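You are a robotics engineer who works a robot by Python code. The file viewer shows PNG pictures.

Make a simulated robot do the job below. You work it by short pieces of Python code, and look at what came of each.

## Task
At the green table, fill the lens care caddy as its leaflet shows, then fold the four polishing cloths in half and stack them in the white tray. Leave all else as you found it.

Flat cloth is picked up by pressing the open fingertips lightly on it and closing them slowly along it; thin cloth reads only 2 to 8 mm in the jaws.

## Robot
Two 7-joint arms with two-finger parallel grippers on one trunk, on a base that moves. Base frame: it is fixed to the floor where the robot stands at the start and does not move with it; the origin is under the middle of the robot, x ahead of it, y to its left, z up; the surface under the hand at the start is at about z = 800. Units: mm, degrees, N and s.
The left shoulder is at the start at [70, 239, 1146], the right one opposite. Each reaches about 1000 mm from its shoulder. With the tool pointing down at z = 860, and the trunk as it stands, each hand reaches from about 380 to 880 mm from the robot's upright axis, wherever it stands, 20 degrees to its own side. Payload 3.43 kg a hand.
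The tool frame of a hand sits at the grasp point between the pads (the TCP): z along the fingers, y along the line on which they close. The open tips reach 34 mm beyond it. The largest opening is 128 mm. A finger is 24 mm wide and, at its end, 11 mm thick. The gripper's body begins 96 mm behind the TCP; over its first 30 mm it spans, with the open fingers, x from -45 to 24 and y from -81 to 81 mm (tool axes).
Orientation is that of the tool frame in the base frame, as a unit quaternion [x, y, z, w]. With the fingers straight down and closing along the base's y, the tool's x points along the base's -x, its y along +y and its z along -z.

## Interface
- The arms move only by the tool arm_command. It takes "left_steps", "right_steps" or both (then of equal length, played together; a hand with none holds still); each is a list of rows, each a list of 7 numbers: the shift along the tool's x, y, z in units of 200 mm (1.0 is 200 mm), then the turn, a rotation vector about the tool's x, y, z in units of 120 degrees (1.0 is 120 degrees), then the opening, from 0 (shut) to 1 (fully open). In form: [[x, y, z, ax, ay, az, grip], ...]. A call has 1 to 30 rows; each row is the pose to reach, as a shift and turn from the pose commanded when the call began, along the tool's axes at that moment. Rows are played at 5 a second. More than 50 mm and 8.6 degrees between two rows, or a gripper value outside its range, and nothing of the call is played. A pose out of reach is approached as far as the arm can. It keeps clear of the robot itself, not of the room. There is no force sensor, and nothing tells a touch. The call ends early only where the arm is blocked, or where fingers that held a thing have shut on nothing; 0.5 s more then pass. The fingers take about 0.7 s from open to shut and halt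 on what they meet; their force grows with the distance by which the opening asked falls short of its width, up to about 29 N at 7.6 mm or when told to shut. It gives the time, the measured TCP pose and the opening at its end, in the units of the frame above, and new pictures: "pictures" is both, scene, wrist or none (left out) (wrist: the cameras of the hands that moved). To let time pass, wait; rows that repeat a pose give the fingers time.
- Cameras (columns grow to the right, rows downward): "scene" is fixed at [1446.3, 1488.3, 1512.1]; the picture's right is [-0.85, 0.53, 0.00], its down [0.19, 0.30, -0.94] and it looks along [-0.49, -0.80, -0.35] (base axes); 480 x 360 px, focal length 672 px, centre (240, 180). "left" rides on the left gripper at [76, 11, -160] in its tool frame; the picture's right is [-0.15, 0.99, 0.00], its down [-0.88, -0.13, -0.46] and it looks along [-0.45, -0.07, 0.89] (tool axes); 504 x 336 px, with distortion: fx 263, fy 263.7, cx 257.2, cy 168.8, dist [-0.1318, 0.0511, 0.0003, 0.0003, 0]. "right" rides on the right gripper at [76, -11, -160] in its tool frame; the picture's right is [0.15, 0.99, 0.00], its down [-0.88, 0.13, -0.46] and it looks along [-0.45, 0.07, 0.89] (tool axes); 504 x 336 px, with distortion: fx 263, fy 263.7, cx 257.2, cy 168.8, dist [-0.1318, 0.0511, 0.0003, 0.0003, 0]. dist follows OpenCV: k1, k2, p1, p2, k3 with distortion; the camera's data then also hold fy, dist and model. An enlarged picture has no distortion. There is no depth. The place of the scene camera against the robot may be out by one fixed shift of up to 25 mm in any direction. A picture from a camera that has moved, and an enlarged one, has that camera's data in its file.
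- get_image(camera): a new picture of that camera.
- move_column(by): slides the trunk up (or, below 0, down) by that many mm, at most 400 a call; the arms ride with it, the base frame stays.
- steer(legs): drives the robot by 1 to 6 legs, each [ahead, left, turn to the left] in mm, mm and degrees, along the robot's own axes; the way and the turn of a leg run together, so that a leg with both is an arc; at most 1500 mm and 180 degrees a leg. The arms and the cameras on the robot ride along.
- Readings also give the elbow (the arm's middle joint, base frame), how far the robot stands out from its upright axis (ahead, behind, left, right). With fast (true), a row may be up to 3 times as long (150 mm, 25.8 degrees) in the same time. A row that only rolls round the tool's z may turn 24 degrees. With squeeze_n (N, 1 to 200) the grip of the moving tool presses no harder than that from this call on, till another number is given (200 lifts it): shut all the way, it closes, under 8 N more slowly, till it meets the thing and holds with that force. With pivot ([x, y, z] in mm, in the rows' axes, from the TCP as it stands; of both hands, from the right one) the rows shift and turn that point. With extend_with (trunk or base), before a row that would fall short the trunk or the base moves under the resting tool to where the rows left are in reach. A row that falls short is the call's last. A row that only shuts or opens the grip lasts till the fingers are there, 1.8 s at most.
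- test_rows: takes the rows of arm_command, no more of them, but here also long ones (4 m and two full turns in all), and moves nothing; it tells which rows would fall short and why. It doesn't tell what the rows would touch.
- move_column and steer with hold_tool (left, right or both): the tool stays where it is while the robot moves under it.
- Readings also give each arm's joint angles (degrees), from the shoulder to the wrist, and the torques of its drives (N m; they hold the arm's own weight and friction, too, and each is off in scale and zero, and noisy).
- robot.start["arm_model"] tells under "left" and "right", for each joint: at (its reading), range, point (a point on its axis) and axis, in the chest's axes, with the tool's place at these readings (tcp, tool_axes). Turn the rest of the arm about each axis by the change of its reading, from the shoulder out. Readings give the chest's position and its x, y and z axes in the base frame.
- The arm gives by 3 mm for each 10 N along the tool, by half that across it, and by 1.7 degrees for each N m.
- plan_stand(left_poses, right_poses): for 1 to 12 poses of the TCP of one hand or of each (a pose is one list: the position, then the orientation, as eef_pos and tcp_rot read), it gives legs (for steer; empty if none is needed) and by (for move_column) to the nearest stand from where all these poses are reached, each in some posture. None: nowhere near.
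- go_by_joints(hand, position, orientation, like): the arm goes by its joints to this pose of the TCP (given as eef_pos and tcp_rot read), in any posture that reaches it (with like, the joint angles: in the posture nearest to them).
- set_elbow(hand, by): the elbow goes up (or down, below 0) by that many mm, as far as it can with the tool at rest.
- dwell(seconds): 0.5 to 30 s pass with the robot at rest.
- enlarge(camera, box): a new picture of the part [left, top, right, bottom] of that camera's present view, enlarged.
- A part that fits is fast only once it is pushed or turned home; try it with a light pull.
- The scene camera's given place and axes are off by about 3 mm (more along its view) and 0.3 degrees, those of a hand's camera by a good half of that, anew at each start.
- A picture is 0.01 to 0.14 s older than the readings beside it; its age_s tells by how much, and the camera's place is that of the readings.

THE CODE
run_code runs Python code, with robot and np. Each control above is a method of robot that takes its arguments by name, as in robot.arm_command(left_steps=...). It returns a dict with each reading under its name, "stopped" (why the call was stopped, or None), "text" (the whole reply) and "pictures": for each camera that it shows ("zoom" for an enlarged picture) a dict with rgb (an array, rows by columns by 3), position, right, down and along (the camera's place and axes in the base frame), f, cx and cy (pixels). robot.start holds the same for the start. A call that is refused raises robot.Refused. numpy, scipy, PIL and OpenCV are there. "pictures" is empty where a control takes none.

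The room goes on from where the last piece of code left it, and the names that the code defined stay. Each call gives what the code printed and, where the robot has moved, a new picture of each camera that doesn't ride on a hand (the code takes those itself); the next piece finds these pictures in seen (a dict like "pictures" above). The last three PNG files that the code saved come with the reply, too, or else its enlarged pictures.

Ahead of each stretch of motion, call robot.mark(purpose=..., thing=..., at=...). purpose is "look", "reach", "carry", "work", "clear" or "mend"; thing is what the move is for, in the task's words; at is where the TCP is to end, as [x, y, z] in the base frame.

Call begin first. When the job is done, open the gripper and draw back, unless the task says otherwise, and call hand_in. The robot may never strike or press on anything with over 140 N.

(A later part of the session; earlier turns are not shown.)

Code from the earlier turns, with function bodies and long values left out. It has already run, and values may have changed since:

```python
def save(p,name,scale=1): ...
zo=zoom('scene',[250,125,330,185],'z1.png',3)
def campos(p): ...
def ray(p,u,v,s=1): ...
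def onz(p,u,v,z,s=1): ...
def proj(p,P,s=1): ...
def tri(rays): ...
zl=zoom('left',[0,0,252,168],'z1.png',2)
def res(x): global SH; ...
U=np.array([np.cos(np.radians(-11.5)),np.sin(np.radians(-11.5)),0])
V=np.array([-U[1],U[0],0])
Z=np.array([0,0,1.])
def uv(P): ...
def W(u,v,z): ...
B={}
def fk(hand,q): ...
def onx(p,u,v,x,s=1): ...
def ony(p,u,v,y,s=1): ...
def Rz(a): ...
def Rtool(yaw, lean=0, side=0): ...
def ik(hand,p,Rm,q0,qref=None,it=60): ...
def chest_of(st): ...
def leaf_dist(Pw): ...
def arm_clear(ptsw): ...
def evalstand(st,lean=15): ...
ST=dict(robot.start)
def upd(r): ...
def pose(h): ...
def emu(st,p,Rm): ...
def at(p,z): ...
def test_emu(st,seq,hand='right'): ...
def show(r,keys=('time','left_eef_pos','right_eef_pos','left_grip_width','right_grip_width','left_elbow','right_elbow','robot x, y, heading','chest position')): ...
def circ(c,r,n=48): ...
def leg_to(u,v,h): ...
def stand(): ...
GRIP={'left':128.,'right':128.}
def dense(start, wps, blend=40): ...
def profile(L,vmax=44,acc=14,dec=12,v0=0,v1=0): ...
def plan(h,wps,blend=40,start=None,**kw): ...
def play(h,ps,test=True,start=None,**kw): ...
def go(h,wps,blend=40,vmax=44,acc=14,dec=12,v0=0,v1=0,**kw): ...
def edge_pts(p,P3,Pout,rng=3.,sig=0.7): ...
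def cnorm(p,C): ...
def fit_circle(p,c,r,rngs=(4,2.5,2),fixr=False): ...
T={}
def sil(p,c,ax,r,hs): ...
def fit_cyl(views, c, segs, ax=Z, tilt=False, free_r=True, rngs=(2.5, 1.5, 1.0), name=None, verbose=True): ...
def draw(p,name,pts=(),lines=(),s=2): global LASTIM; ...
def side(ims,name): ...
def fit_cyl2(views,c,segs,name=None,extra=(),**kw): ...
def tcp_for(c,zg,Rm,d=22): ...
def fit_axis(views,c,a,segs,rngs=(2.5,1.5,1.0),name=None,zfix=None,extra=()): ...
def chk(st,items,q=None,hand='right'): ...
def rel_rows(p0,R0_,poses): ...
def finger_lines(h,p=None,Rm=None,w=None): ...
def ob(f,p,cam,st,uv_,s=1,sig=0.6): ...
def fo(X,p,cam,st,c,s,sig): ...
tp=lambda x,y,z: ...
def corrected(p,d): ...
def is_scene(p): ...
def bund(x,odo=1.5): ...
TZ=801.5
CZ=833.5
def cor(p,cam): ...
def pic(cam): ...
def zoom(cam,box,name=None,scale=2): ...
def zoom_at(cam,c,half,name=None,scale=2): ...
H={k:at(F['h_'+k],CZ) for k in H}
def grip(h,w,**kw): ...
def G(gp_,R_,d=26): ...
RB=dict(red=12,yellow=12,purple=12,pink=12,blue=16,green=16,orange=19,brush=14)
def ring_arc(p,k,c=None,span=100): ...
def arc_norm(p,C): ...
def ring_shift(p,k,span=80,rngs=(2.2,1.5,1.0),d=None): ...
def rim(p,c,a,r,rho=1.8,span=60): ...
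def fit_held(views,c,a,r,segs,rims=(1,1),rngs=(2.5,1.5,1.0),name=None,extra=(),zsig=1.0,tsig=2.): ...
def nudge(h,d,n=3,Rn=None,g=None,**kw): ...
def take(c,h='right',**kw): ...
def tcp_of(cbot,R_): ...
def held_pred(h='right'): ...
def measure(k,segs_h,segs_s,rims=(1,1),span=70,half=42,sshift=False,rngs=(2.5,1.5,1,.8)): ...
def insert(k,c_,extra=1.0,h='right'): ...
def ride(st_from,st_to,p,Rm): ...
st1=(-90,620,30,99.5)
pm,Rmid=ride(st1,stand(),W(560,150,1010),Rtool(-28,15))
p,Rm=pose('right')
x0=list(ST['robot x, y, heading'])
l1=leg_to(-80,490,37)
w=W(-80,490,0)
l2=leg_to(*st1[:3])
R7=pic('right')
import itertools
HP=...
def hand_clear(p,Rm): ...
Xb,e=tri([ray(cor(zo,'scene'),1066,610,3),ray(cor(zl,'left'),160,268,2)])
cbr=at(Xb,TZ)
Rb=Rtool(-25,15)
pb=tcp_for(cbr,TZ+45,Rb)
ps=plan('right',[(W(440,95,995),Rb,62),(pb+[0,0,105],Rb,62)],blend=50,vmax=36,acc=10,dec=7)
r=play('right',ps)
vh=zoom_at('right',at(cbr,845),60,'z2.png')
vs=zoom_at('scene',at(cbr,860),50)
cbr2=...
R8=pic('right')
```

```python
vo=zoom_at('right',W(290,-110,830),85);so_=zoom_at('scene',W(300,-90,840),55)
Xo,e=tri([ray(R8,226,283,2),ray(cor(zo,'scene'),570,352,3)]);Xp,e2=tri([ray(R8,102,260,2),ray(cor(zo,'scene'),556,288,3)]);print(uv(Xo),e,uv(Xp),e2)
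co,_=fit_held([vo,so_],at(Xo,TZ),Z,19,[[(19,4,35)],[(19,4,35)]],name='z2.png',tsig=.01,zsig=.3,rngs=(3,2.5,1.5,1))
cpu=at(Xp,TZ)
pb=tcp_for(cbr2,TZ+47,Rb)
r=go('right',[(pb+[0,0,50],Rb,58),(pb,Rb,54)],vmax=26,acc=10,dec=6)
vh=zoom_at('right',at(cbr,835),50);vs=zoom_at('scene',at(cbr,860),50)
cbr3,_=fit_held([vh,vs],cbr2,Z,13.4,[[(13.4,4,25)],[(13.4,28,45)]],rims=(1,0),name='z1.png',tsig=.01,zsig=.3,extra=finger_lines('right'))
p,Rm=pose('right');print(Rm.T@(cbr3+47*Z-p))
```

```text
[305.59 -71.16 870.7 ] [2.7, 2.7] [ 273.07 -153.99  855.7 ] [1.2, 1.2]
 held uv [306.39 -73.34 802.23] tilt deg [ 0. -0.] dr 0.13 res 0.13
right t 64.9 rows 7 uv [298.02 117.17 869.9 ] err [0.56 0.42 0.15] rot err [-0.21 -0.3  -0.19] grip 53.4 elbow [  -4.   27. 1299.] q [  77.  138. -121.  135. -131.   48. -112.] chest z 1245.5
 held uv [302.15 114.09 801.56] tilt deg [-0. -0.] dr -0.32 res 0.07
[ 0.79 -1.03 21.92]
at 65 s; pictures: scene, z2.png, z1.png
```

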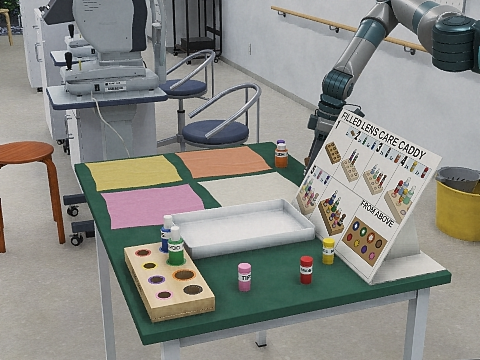

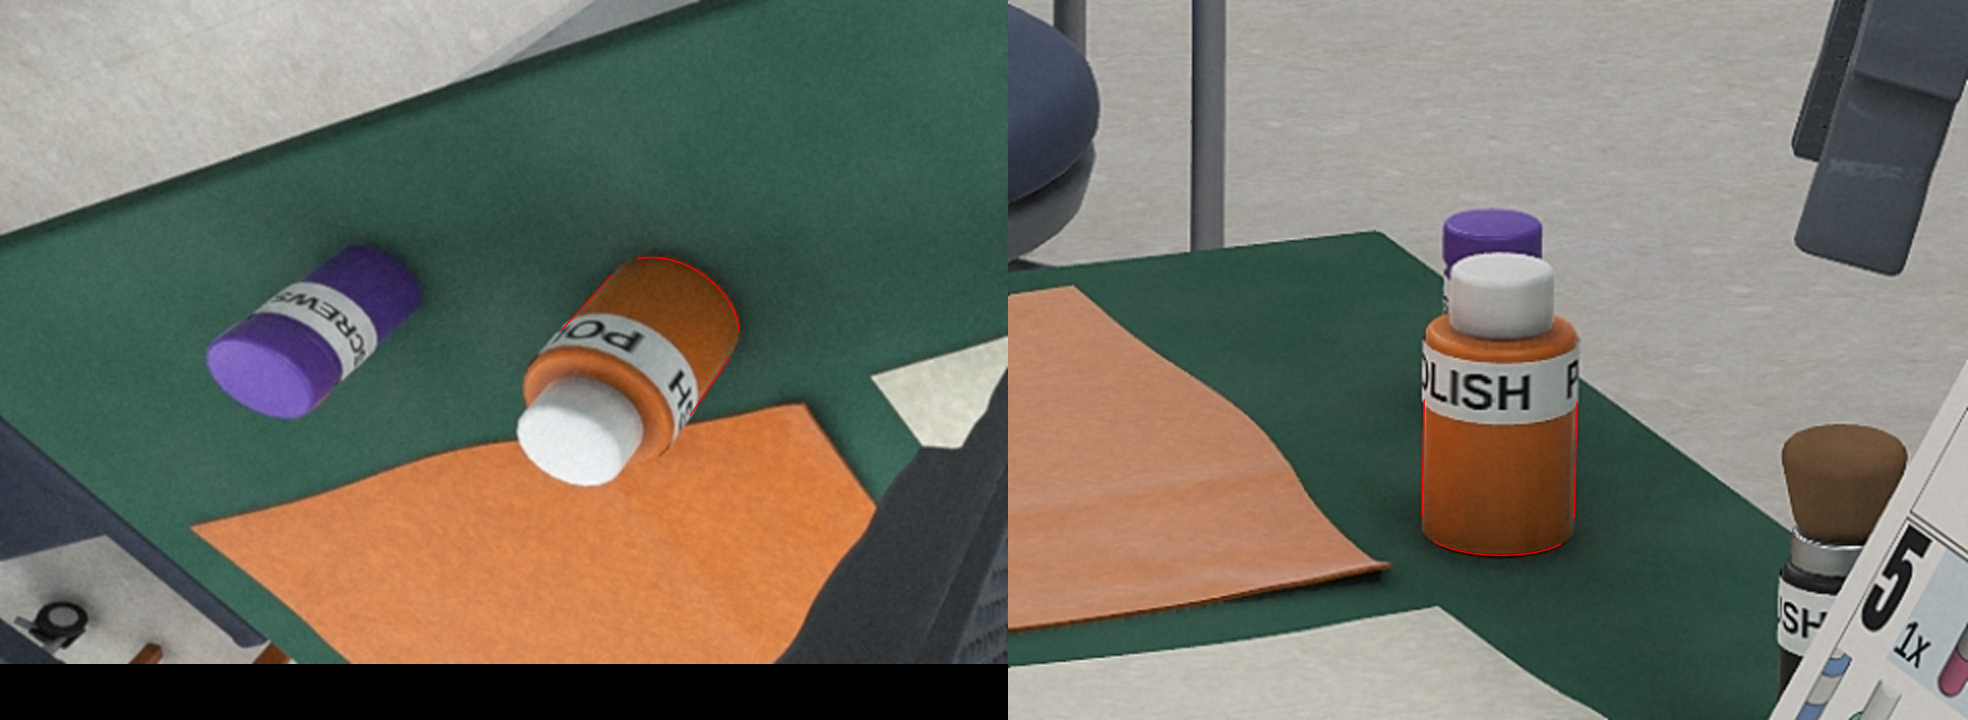

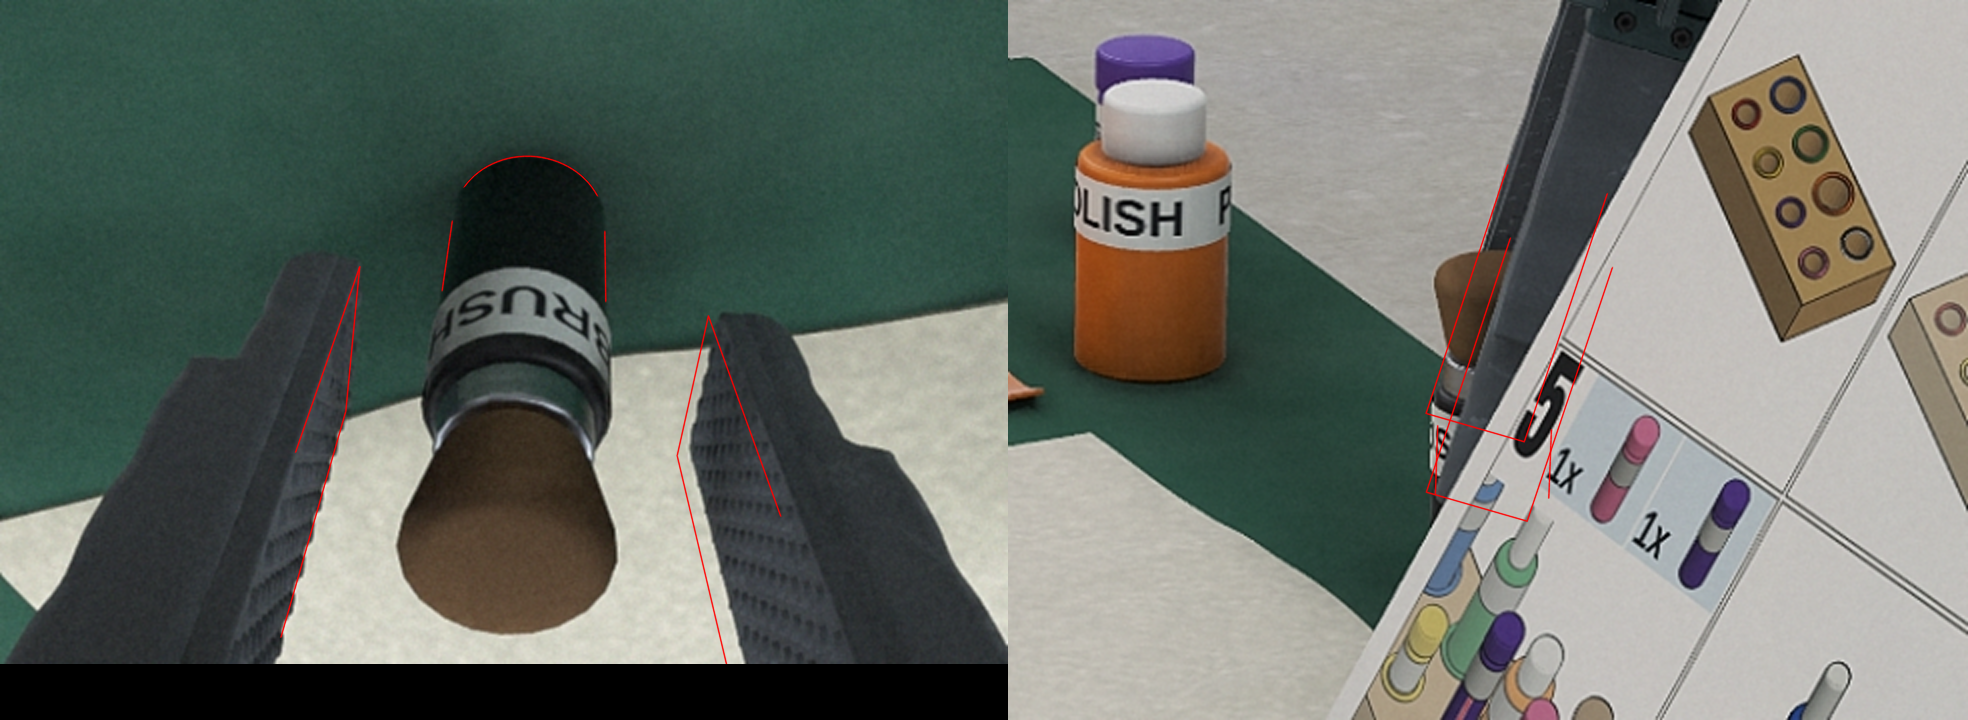

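```python
RB['brush']=13.2
w=take(at(cbr3,TZ-.5),squeeze_n=12)
assert 22<w<31
Rh=Rtool(0,15);k='brush'
robot.mark(purpose='carry',thing='brush',at=list(tcp_of(at(H[k],810),Rh)))
Rm1=Rtool(-22,15);Rm2=Rtool(-12,15);Rm3=Rtool(-3,15)
ps=plan('right',[(tcp_of(at(cbr3,870)+U*8-V*6,Rb),Rb,0,25),(tcp_of(W(480,95,900),Rm1),Rm1,0,80),(tcp_of(W(670,270,915),Rm2),Rm2,0,100),(tcp_of(W(725,560,910),Rm3),Rm3,0,50),(tcp_of(at(H[k],890),Rh),Rh,0,25),(tcp_of(at(H[k],CZ+12),Rh),Rh,0)],vmax=46,acc=10,dec=6)
print(len(ps),min(hand_clear(p,R_) for p,R_,g in ps))
r=play('right',ps)
c_,a_=measure(k,[(13.2,4,25)],[(13.2,4,26)],sshift=True)
```

```text
grip 29.4 None 66.6
26 42.43093737102107
right t 72.8 rows 26 uv [794.09 623.23 917.5 ] err [0.07 0.1  2.89] rot err [ 0.21 -0.39 -0.05] grip 29.4 elbow [ 509.  363. 1153.] q [  72.   44.  -72.   71. -116.   81. -124.] chest z 1245.9
 ring shift uv [0.18 0.25] res 0.04
 ring shift uv [0.04 0.08] res 0.04
 held uv [800.87 622.8  847.47] tilt deg [-0.37 -0.08] dr 0.21 res 0.12
offset [ 1.78 -0.31 13.97] kin [ 0.45  0.45 14.92]
at 73 s; pictures: scene, z1.png
```

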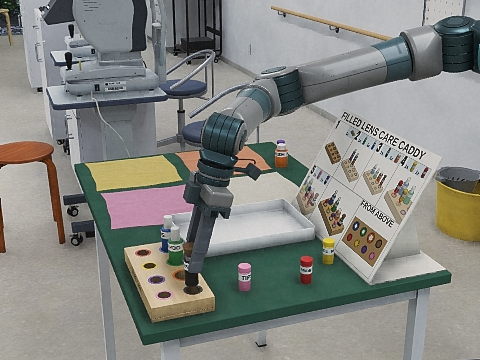

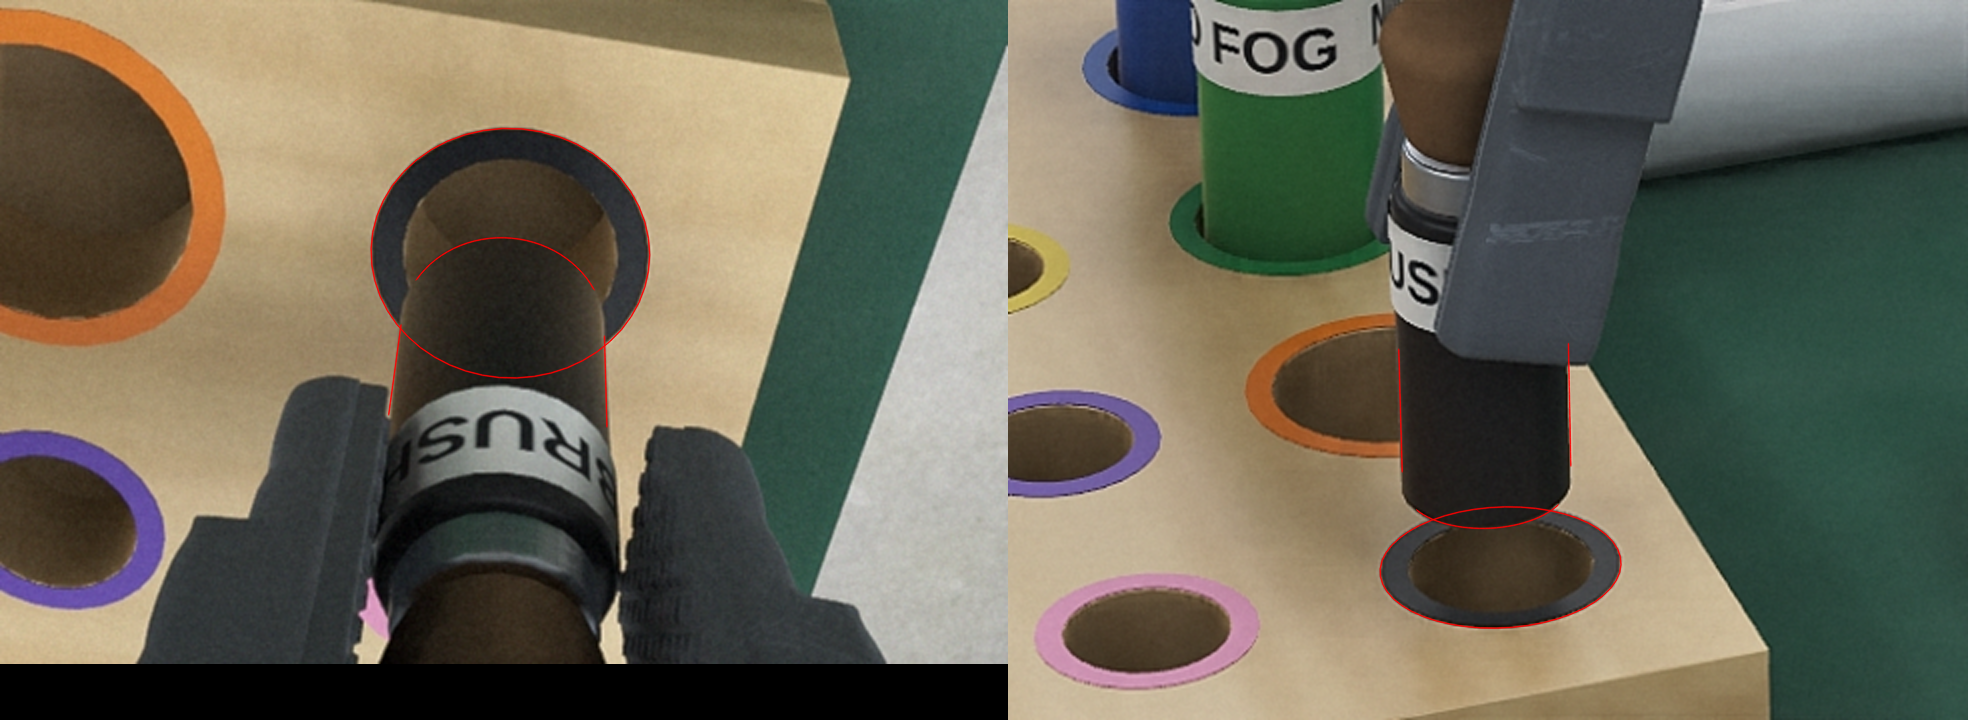

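```python
def insert(k,c_,extra=0.8,h='right'):
    p,Rm=pose(h);off=c_-H[k];dz=c_[2]-809.6+extra;h0=off[2]
    zs=[h0*.2,h0*.45,h0*.7,h0*.95,h0+3]+list(np.linspace(h0+3,dz,6)[1:-1]+[0,1,1.5,2])+[dz]
    fr=[.6,1,1,1,1,1,1,1,1,1]
    tq0=np.array(ST[h+'_joint torques'])
    r=play(h,[(p+[-off[0]*f,-off[1]*f,-z],Rm,0) for z,f in zip(zs,fr)],test=False)
    print('dtorque',np.array(ST[h+'_joint torques'])-tq0,'bottom z',c_[2]+pose(h)[0][2]-p[2])
    a=zoom_at('scene',at(H[k],850),60);b=zoom_at('right',at(H[k],845),50);side([draw(b,'tmp.png'),draw(a,'tmp.png')],'z1.png');ring_shift(zoom_at('scene',H['pink'],30),'pink')
insert('brush',c_)
```

```text
right t 75.1 rows 10 uv [791.93 623.3  879.9 ] err [-0.41 -0.16  1.07] rot err [ 0.01  0.11 -0.  ] grip 29.4 elbow [ 505.  366. 1137.] q [  69.   43.  -73.   69. -117.   78. -124.] chest z 1245.9
dtorque [-0.86 -0.14 -0.35  0.11 -0.08 -0.1  -0.03] bottom z 809.8680208020419
 ring shift uv [0.05 0.18] res 0.09
at 75 s; pictures: scene, z1.png
```

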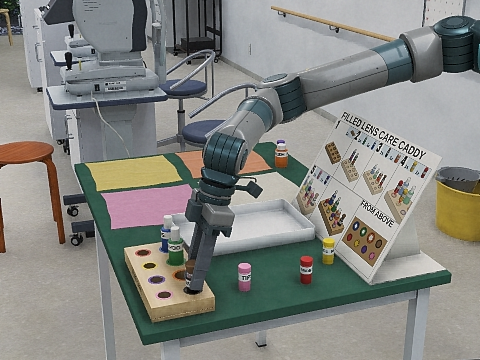

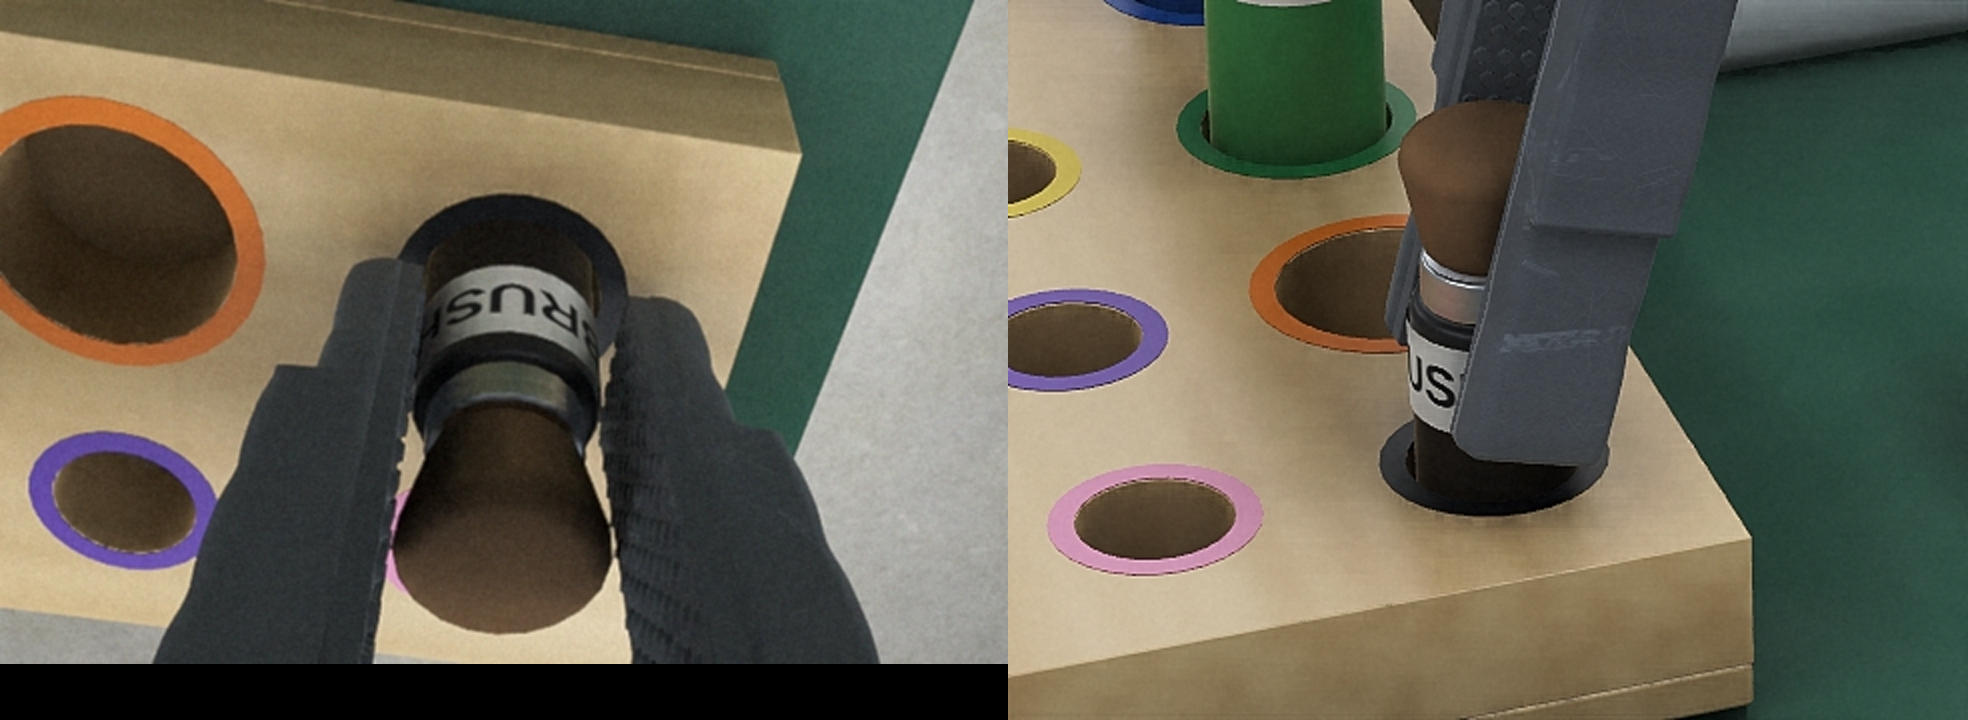

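```python
p,Rm=pose('right')
robot.mark(purpose='clear',thing='brush',at=list(p+[0,0,100]))
Rb=Rtool(-50,15);pb=tcp_for(co,TZ+46,Rb)
GRIP['right']=52
ps=plan('right',[(p+[0,0,112],Rm,54,22),(W(665,270,1000),Rtool(-15,15),62,120),(W(490,30,985),Rtool(-35,15),68,90),(pb+[0,0,85],Rb,70)],vmax=46,acc=9,dec=8)
print(len(ps),min(hand_clear(p,R_) for p,R_,g in ps),robot.test_rows(right_steps=rel_rows(*pose('right'),ps+[(pb,Rb,70)]))['text'])
grip('right',52)
robot.mark(purpose='reach',thing='orange polish bottle',at=list(pb))
r=play('right',ps)
vh=zoom_at('right',at(co,835),70);vs=zoom_at('scene',at(co,840),55)
co2,_=fit_held([vh,vs],co,Z,19,[[(19,4,35)],[(19,4,35)]],name='z1.png',tsig=.01,zsig=.5)
R9=pic('right');save(R9,'r.png',2)
```

```text
27 156.09147527027355 every row is in reach
grip 52.2 None 75.7
right t 82.4 rows 27 uv [302.5  -68.36 953.2 ] err [-0.1   0.65 -0.55] rot err [ 0.18 -0.06  0.17] grip 70.4 elbow [ -25.   42. 1349.] q [  70.  143. -104.  110.  -96.   49. -129.] chest z 1244.9
 held uv [306.53 -73.48 802.39] tilt deg [-0.  0.] dr -0.03 res 0.09
at 82 s; pictures: scene, z1.png, r.png
```

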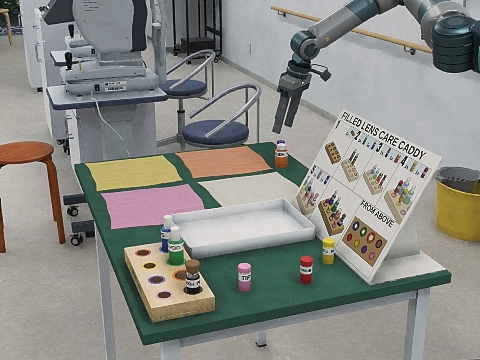

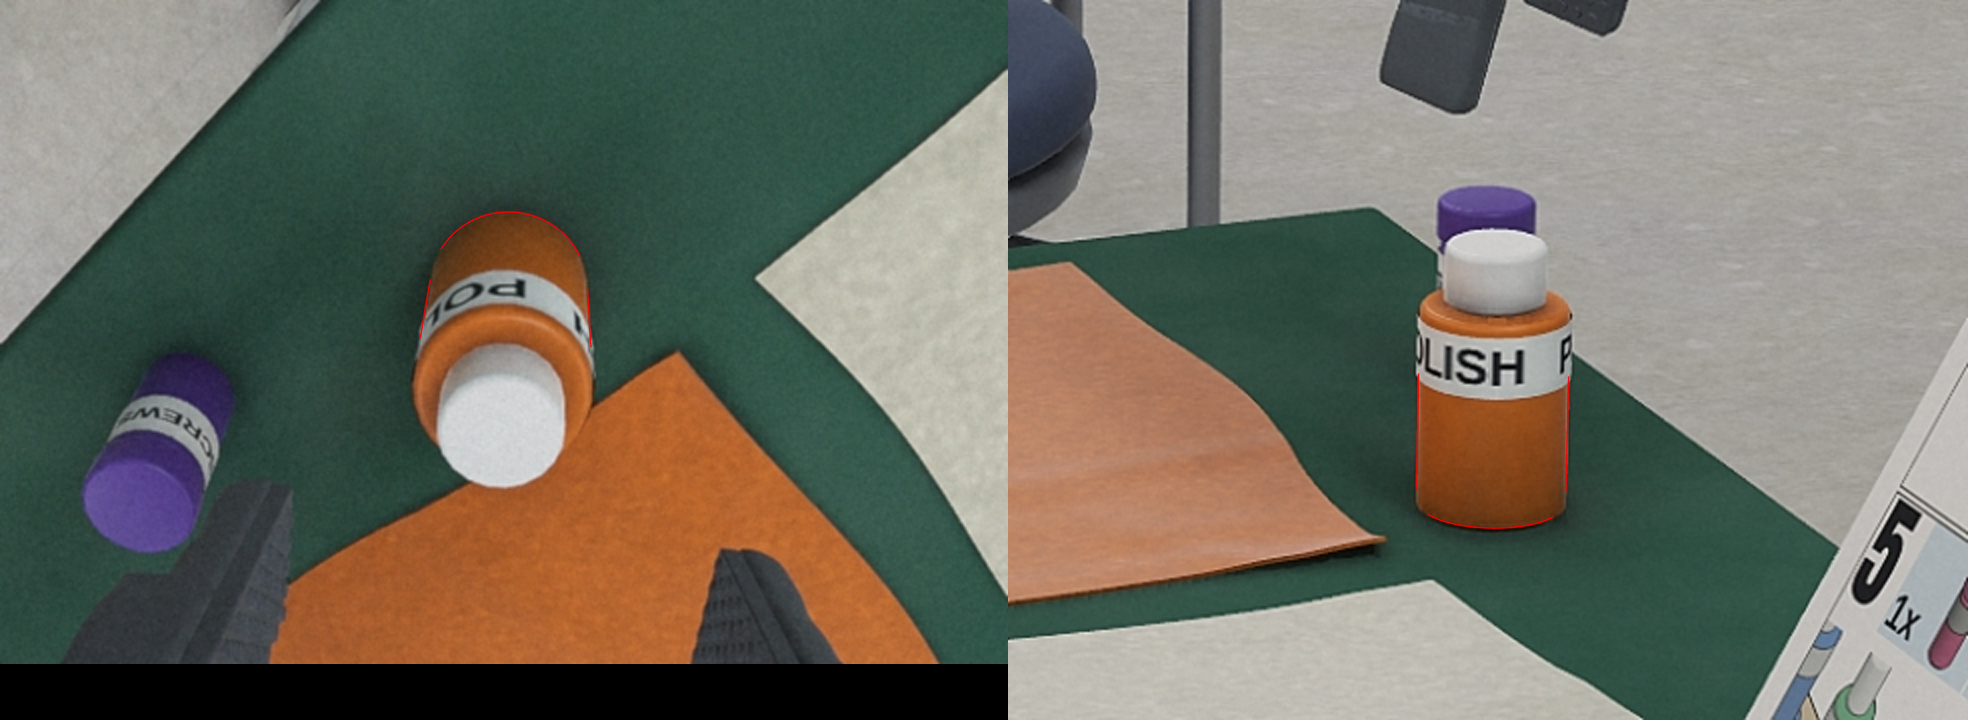

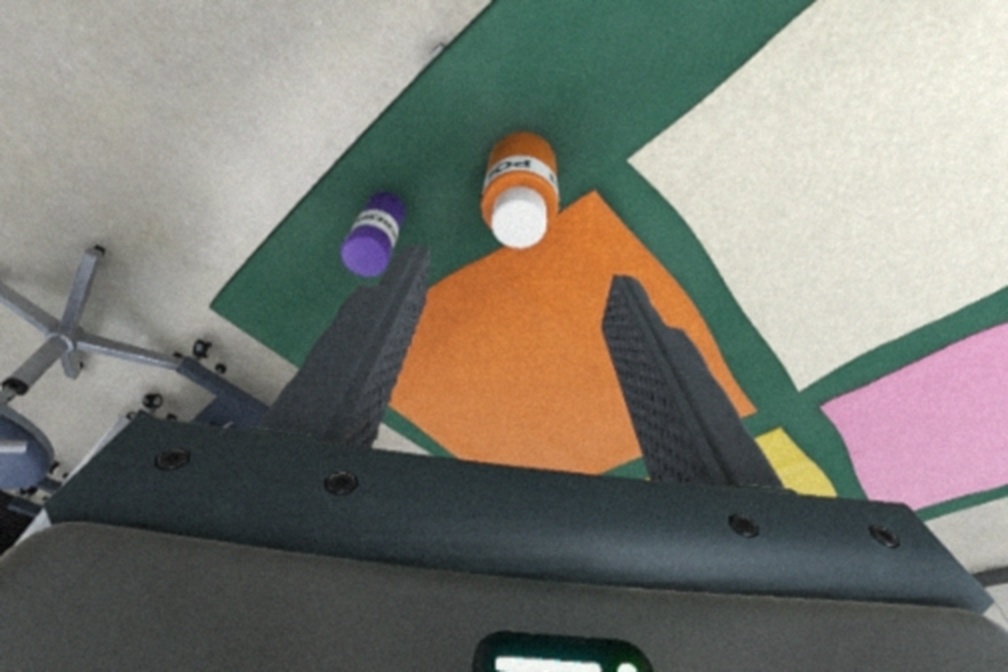

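```python
k='orange'
pb=tcp_for(co2,TZ+47,Rb)
r=go('right',[(pb+[0,0,40],Rb,66),(pb,Rb,62)],vmax=24,acc=10,dec=6)
vh=zoom_at('right',at(co,835),55);vs=zoom_at('scene',at(co,840),55)
co3,_=fit_held([vh,vs],co2,Z,19,[[(19,4,25)],[(19,4,25)]],name='z2.png',tsig=.01,zsig=.5)
p,Rm=pose('right');o=Rm.T@(co3+47*Z-p);print(o);assert abs(o[0])<4 and abs(o[1])<2.5
w=take(at(co3,TZ),squeeze_n=15)
assert 33<w<40
Rh=Rtool(8,15)
robot.mark(purpose='carry',thing='orange polish bottle',at=list(tcp_of(at(H[k],810),Rh)))
Rm1=Rtool(-35,15);Rm2=Rtool(-12,15);Rm3=Rtool(6,15)
ps=plan('right',[(tcp_of(at(co3,870)+U*10,Rb),Rb,0,25),(tcp_of(W(490,20,900),Rm1),Rm1,0,80),(tcp_of(W(660,260,925),Rm2),Rm2,0,100),(tcp_of(W(700,545,935),Rm3),Rm3,0,50),(tcp_of(at(H[k],925),Rh),Rh,0)],vmax=47,acc=10,dec=8)
print(len(ps),min(hand_clear(p,R_) for p,R_,g in ps))
r=play('right',ps)
r=go('right',[(tcp_of(at(H[k],CZ+11),Rh),Rh,0)],vmax=24,acc=10,dec=6)
c_,a_=measure(k,[(19,4,25)],[(19,4,30)],span=65,half=48)
```

```text
right t 84.0 rows 6 uv [303.03 -68.97 869.9 ] err [0.19 0.12 0.15] rot err [-0.13  0.22 -0.3 ] grip 62.1 elbow [  -1.   26. 1304.] q [  76.  138. -117.  107. -106.   44. -122.] chest z 1244.7
 held uv [306.45 -73.44 802.35] tilt deg [-0. -0.] dr -0.03 res 0.09
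[-0.11 -0.14 21.3 ]
grip 36.2 None 85.7
25 154.11705672843848
right t 91.6 rows 25 uv [792.56 559.54 994.8 ] err [-0.98  1.43  1.47] rot err [ 0.17 -0.18  0.4 ] grip 36.2 elbow [ 499.  301. 1194.] q [  77.   53.  -72.   78. -110.   85. -136.] chest z 1244.8
right t 93.4 rows 6 uv [792.78 557.96 912.9 ] err [-1.08 -0.17  0.07] rot err [ 0.25  0.05 -0.17] grip 36.2 elbow [ 494.  304. 1160.] q [  71.   52.  -73.   75. -112.   77. -135.] chest z 1244.8
 ring shift uv [0.49 0.29] res 0.09
 held uv [799.54 560.03 842.89] tilt deg [ 0.03 -1.26] dr -0.01 res 0.06
offset [0.72 0.99 9.39] kin [-1.14 -0.11 11.07]
at 93 s; pictures: scene, z2.png, z1.png
```

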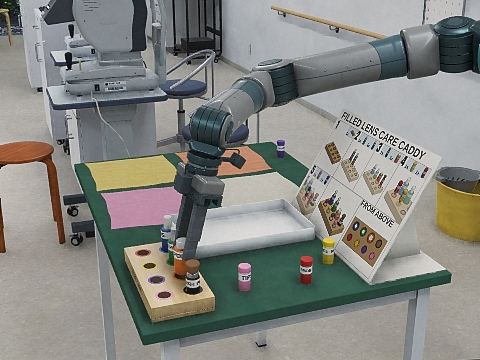

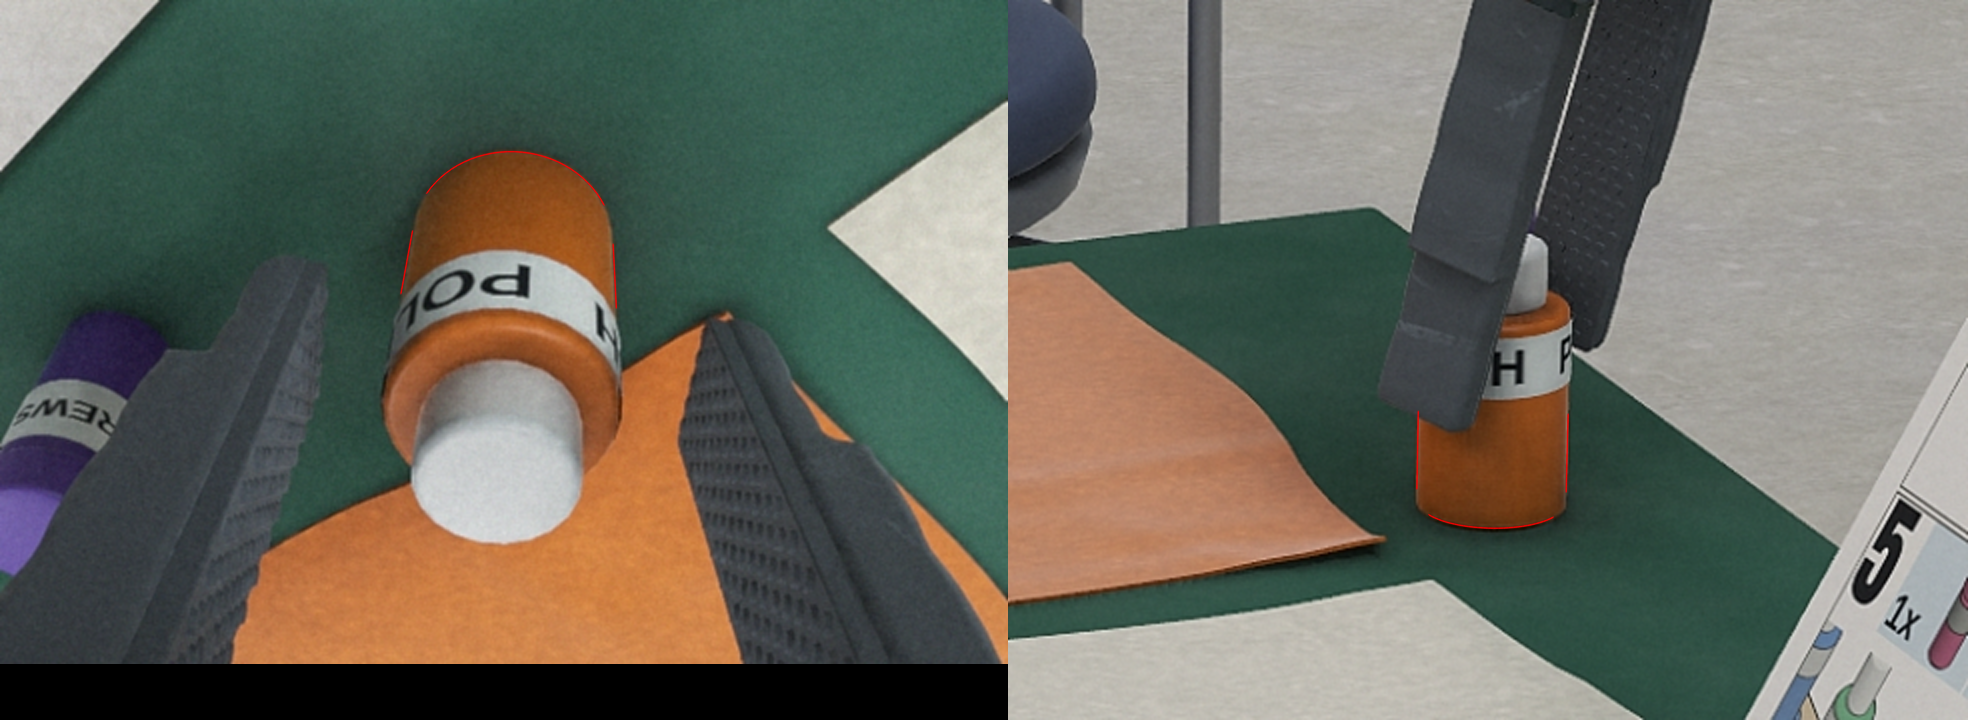

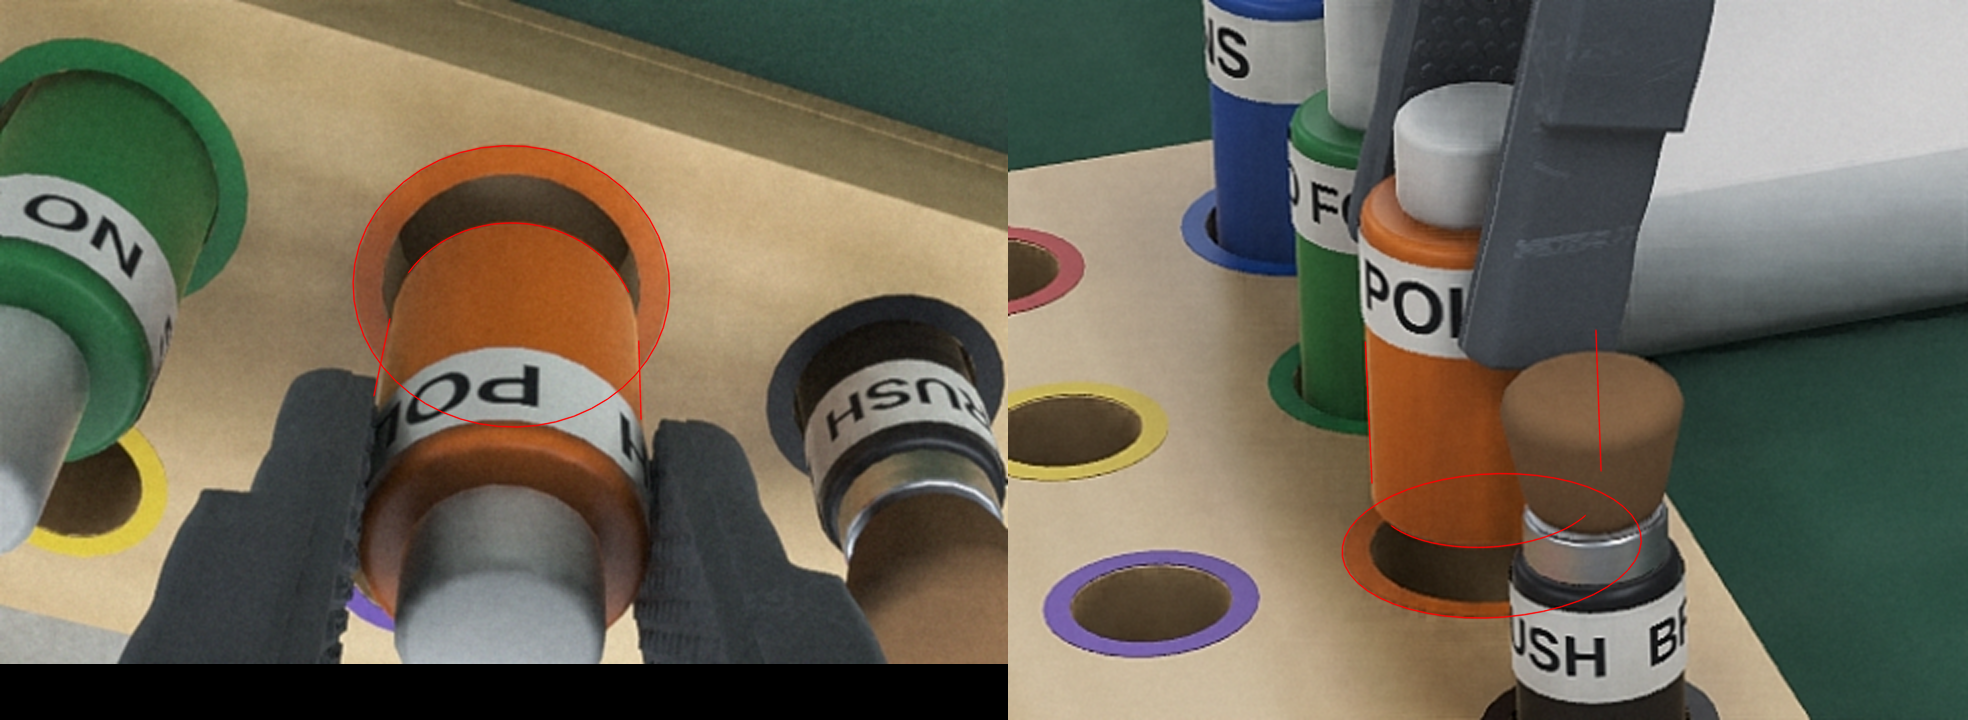

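```python
insert('orange',c_+W(0,-.2,0))
```

```text
right t 95.7 rows 10 uv [792.17 557.42 879.5 ] err [0.17 0.23 0.69] rot err [0. 0. 0.] grip 36.2 elbow [ 493.  307. 1145.] q [  68.   51.  -74.   73. -113.   74. -135.] chest z 1244.8
dtorque [-1.69  2.58 -0.82  0.02  0.02 -0.23  0.1 ] bottom z 809.49069013628
 ring shift uv [0.1  0.11] res 0.1
at 96 s; pictures: scene, z1.png
```

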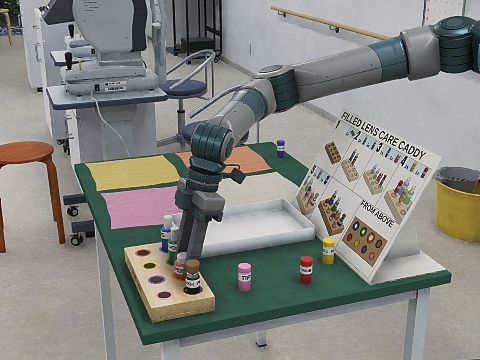

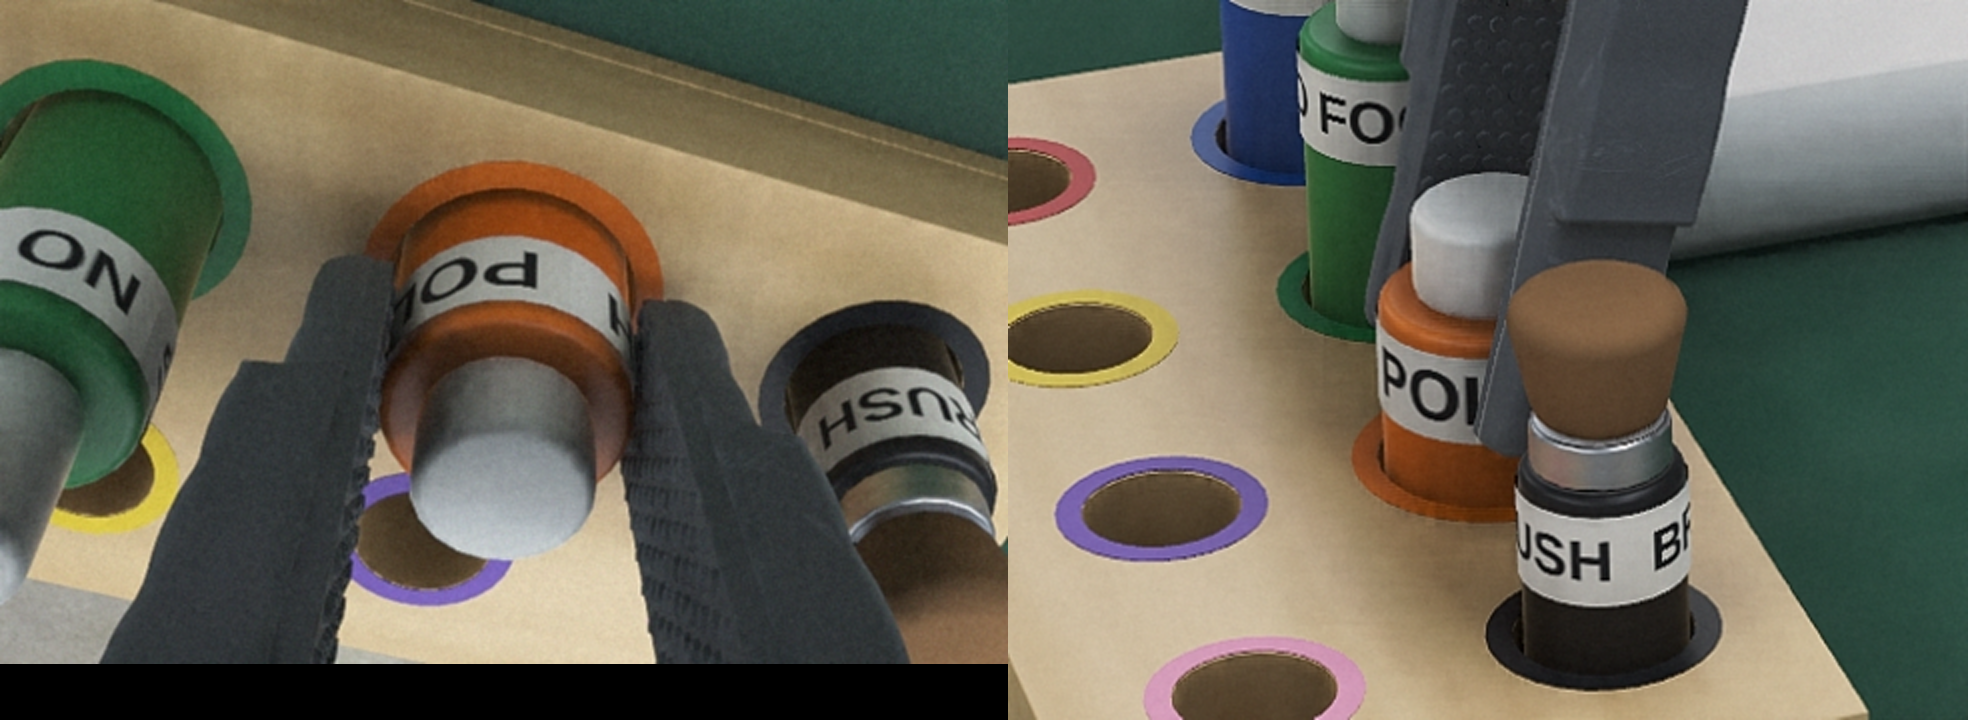

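```python
for ln in (8,12):
  for yw in (0,20,40):
    Rb=Rtool(yw,ln);pb=tcp_for(T['yellow'],TZ+46,Rb);Rh=Rtool(-5,ln);ph=tcp_for(H['yellow'],809.6+46,Rh)
    print(ln,yw,[round(hand_clear(pb+[0,0,dz],Rb)) for dz in (0,40,80)],robot.test_rows(right_steps=rel_rows(*pose('right'),[(pose('right')[0]+[0,0,110],pose('right')[1],50),(pb+[0,0,80],Rb,50),(pb,Rb,50),(pb+[0,0,100],Rb,0),(ph+[0,0,125],Rh,0),(ph,Rh,0)]))['text'])
    chk(stand(),[('at',pb,Rb),('hole',ph,Rh)])
```

```text
8 0 [16, 36, 56] every row is in reach
   at [  63.   63.  -85.  132. -119.   85.  -81.] 0.0 margin 12.0 clear 60 elbow [ 450.  221. 1149.] wrist [ 430.  556. 1103.]
   hole [  76.   43.  -84.   41.  -99.   74. -146.] 0.0 margin 26.0 clear 78 elbow [ 512.  374. 1169.] wrist [ 821.  498. 1111.]
8 20 [13, 33, 53] every row is in reach
   at [  63.   65.  -84.  132. -119.   82. -102.] 0.0 margin 12.0 clear 61 elbow [ 444.  209. 1153.] wrist [ 433.  543. 1103.]
   hole [  76.   43.  -84.   41.  -99.   74. -147.] 0.0 margin 25.0 clear 78 elbow [ 512.  374. 1169.] wrist [ 821.  498. 1111.]
8 40 [12, 32, 51] every row is in reach
   at [  63.   67.  -85.  131. -117.   78. -124.] 0.0 margin 13.0 clear 64 elbow [ 439.  199. 1160.] wrist [ 439.  533. 1103.]
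   hole [  76.   43.  -84.   41.  -98.   74. -146.] 0.0 margin 26.0 clear 78 elbow [ 512.  374. 1170.] wrist [ 821.  498. 1111.]
12 0 [2, 22, 42] every row is in reach
   at [  62.   63.  -85.  134. -124.   87.  -78.] 0.0 margin 10.0 clear 57 elbow [ 450.  222. 1144.] wrist [ 413.  556. 1100.]
   hole [  76.   46.  -84.   49. -102.   71. -140.] 0.0 margin 32.0 clear 77 elbow [ 507.  348. 1169.] wrist [ 803.  499. 1108.]
12 20 [0, 20, 40] every row is in reach
   at [  60.   66.  -83.  135. -125.   82. -100.] 0.0 margin 9.0 clear 57 elbow [ 438.  203. 1148.] wrist [ 416.  537. 1100.]
   hole [  75.   46.  -84.   49. -103.   71. -140.] 0.0 margin 32.0 clear 77 elbow [ 507.  348. 1168.] wrist [ 803.  499. 1108.]
12 40 [12, 32, 52] every row is in reach
   at [  61.   69.  -84.  134. -122.   76. -122.] 0.0 margin 10.0 clear 61 elbow [ 430.  188. 1157.] wrist [ 425.  521. 1100.]
   hole [  75.   46.  -84.   49. -102.   71. -140.] 0.0 margin 32.0 clear 77 elbow [ 507.  348. 1169.] wrist [ 803.  499. 1108.]
at 96 s; pictures: scene
```

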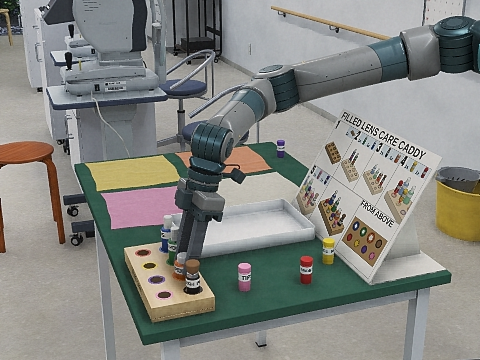

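```python
p,Rm=pose('right');pc=p+Rm@np.array([76,-11,-160.])
v=zoom_at('scene',pc,70)
draw(v,'z1.png',pts=[p+Rm@h for h in HP[45:57]]+[pc],s=3);print(HP[45:57])
lf=zoom('scene',[340,130,460,300]);draw(lf,'z2.png',lines=[[W(432,683,801.5),W(281,683,1066)],[W(432,262,801.5),W(281,262,1066),W(281,683,1066)]],s=3);
```

```text
[[  60.  -32. -150.]
 [  60.  -32. -200.]
 [  60.    0. -150.]
 [  60.    0. -200.]
 [  60.   32. -150.]
 [  60.   32. -200.]
 [ 108.  -32. -150.]
 [ 108.  -32. -200.]
 [ 108.    0. -150.]
 [ 108.    0. -200.]
 [ 108.   32. -150.]
 [ 108.   32. -200.]]
at 96 s; pictures: z1.png, z2.png
```

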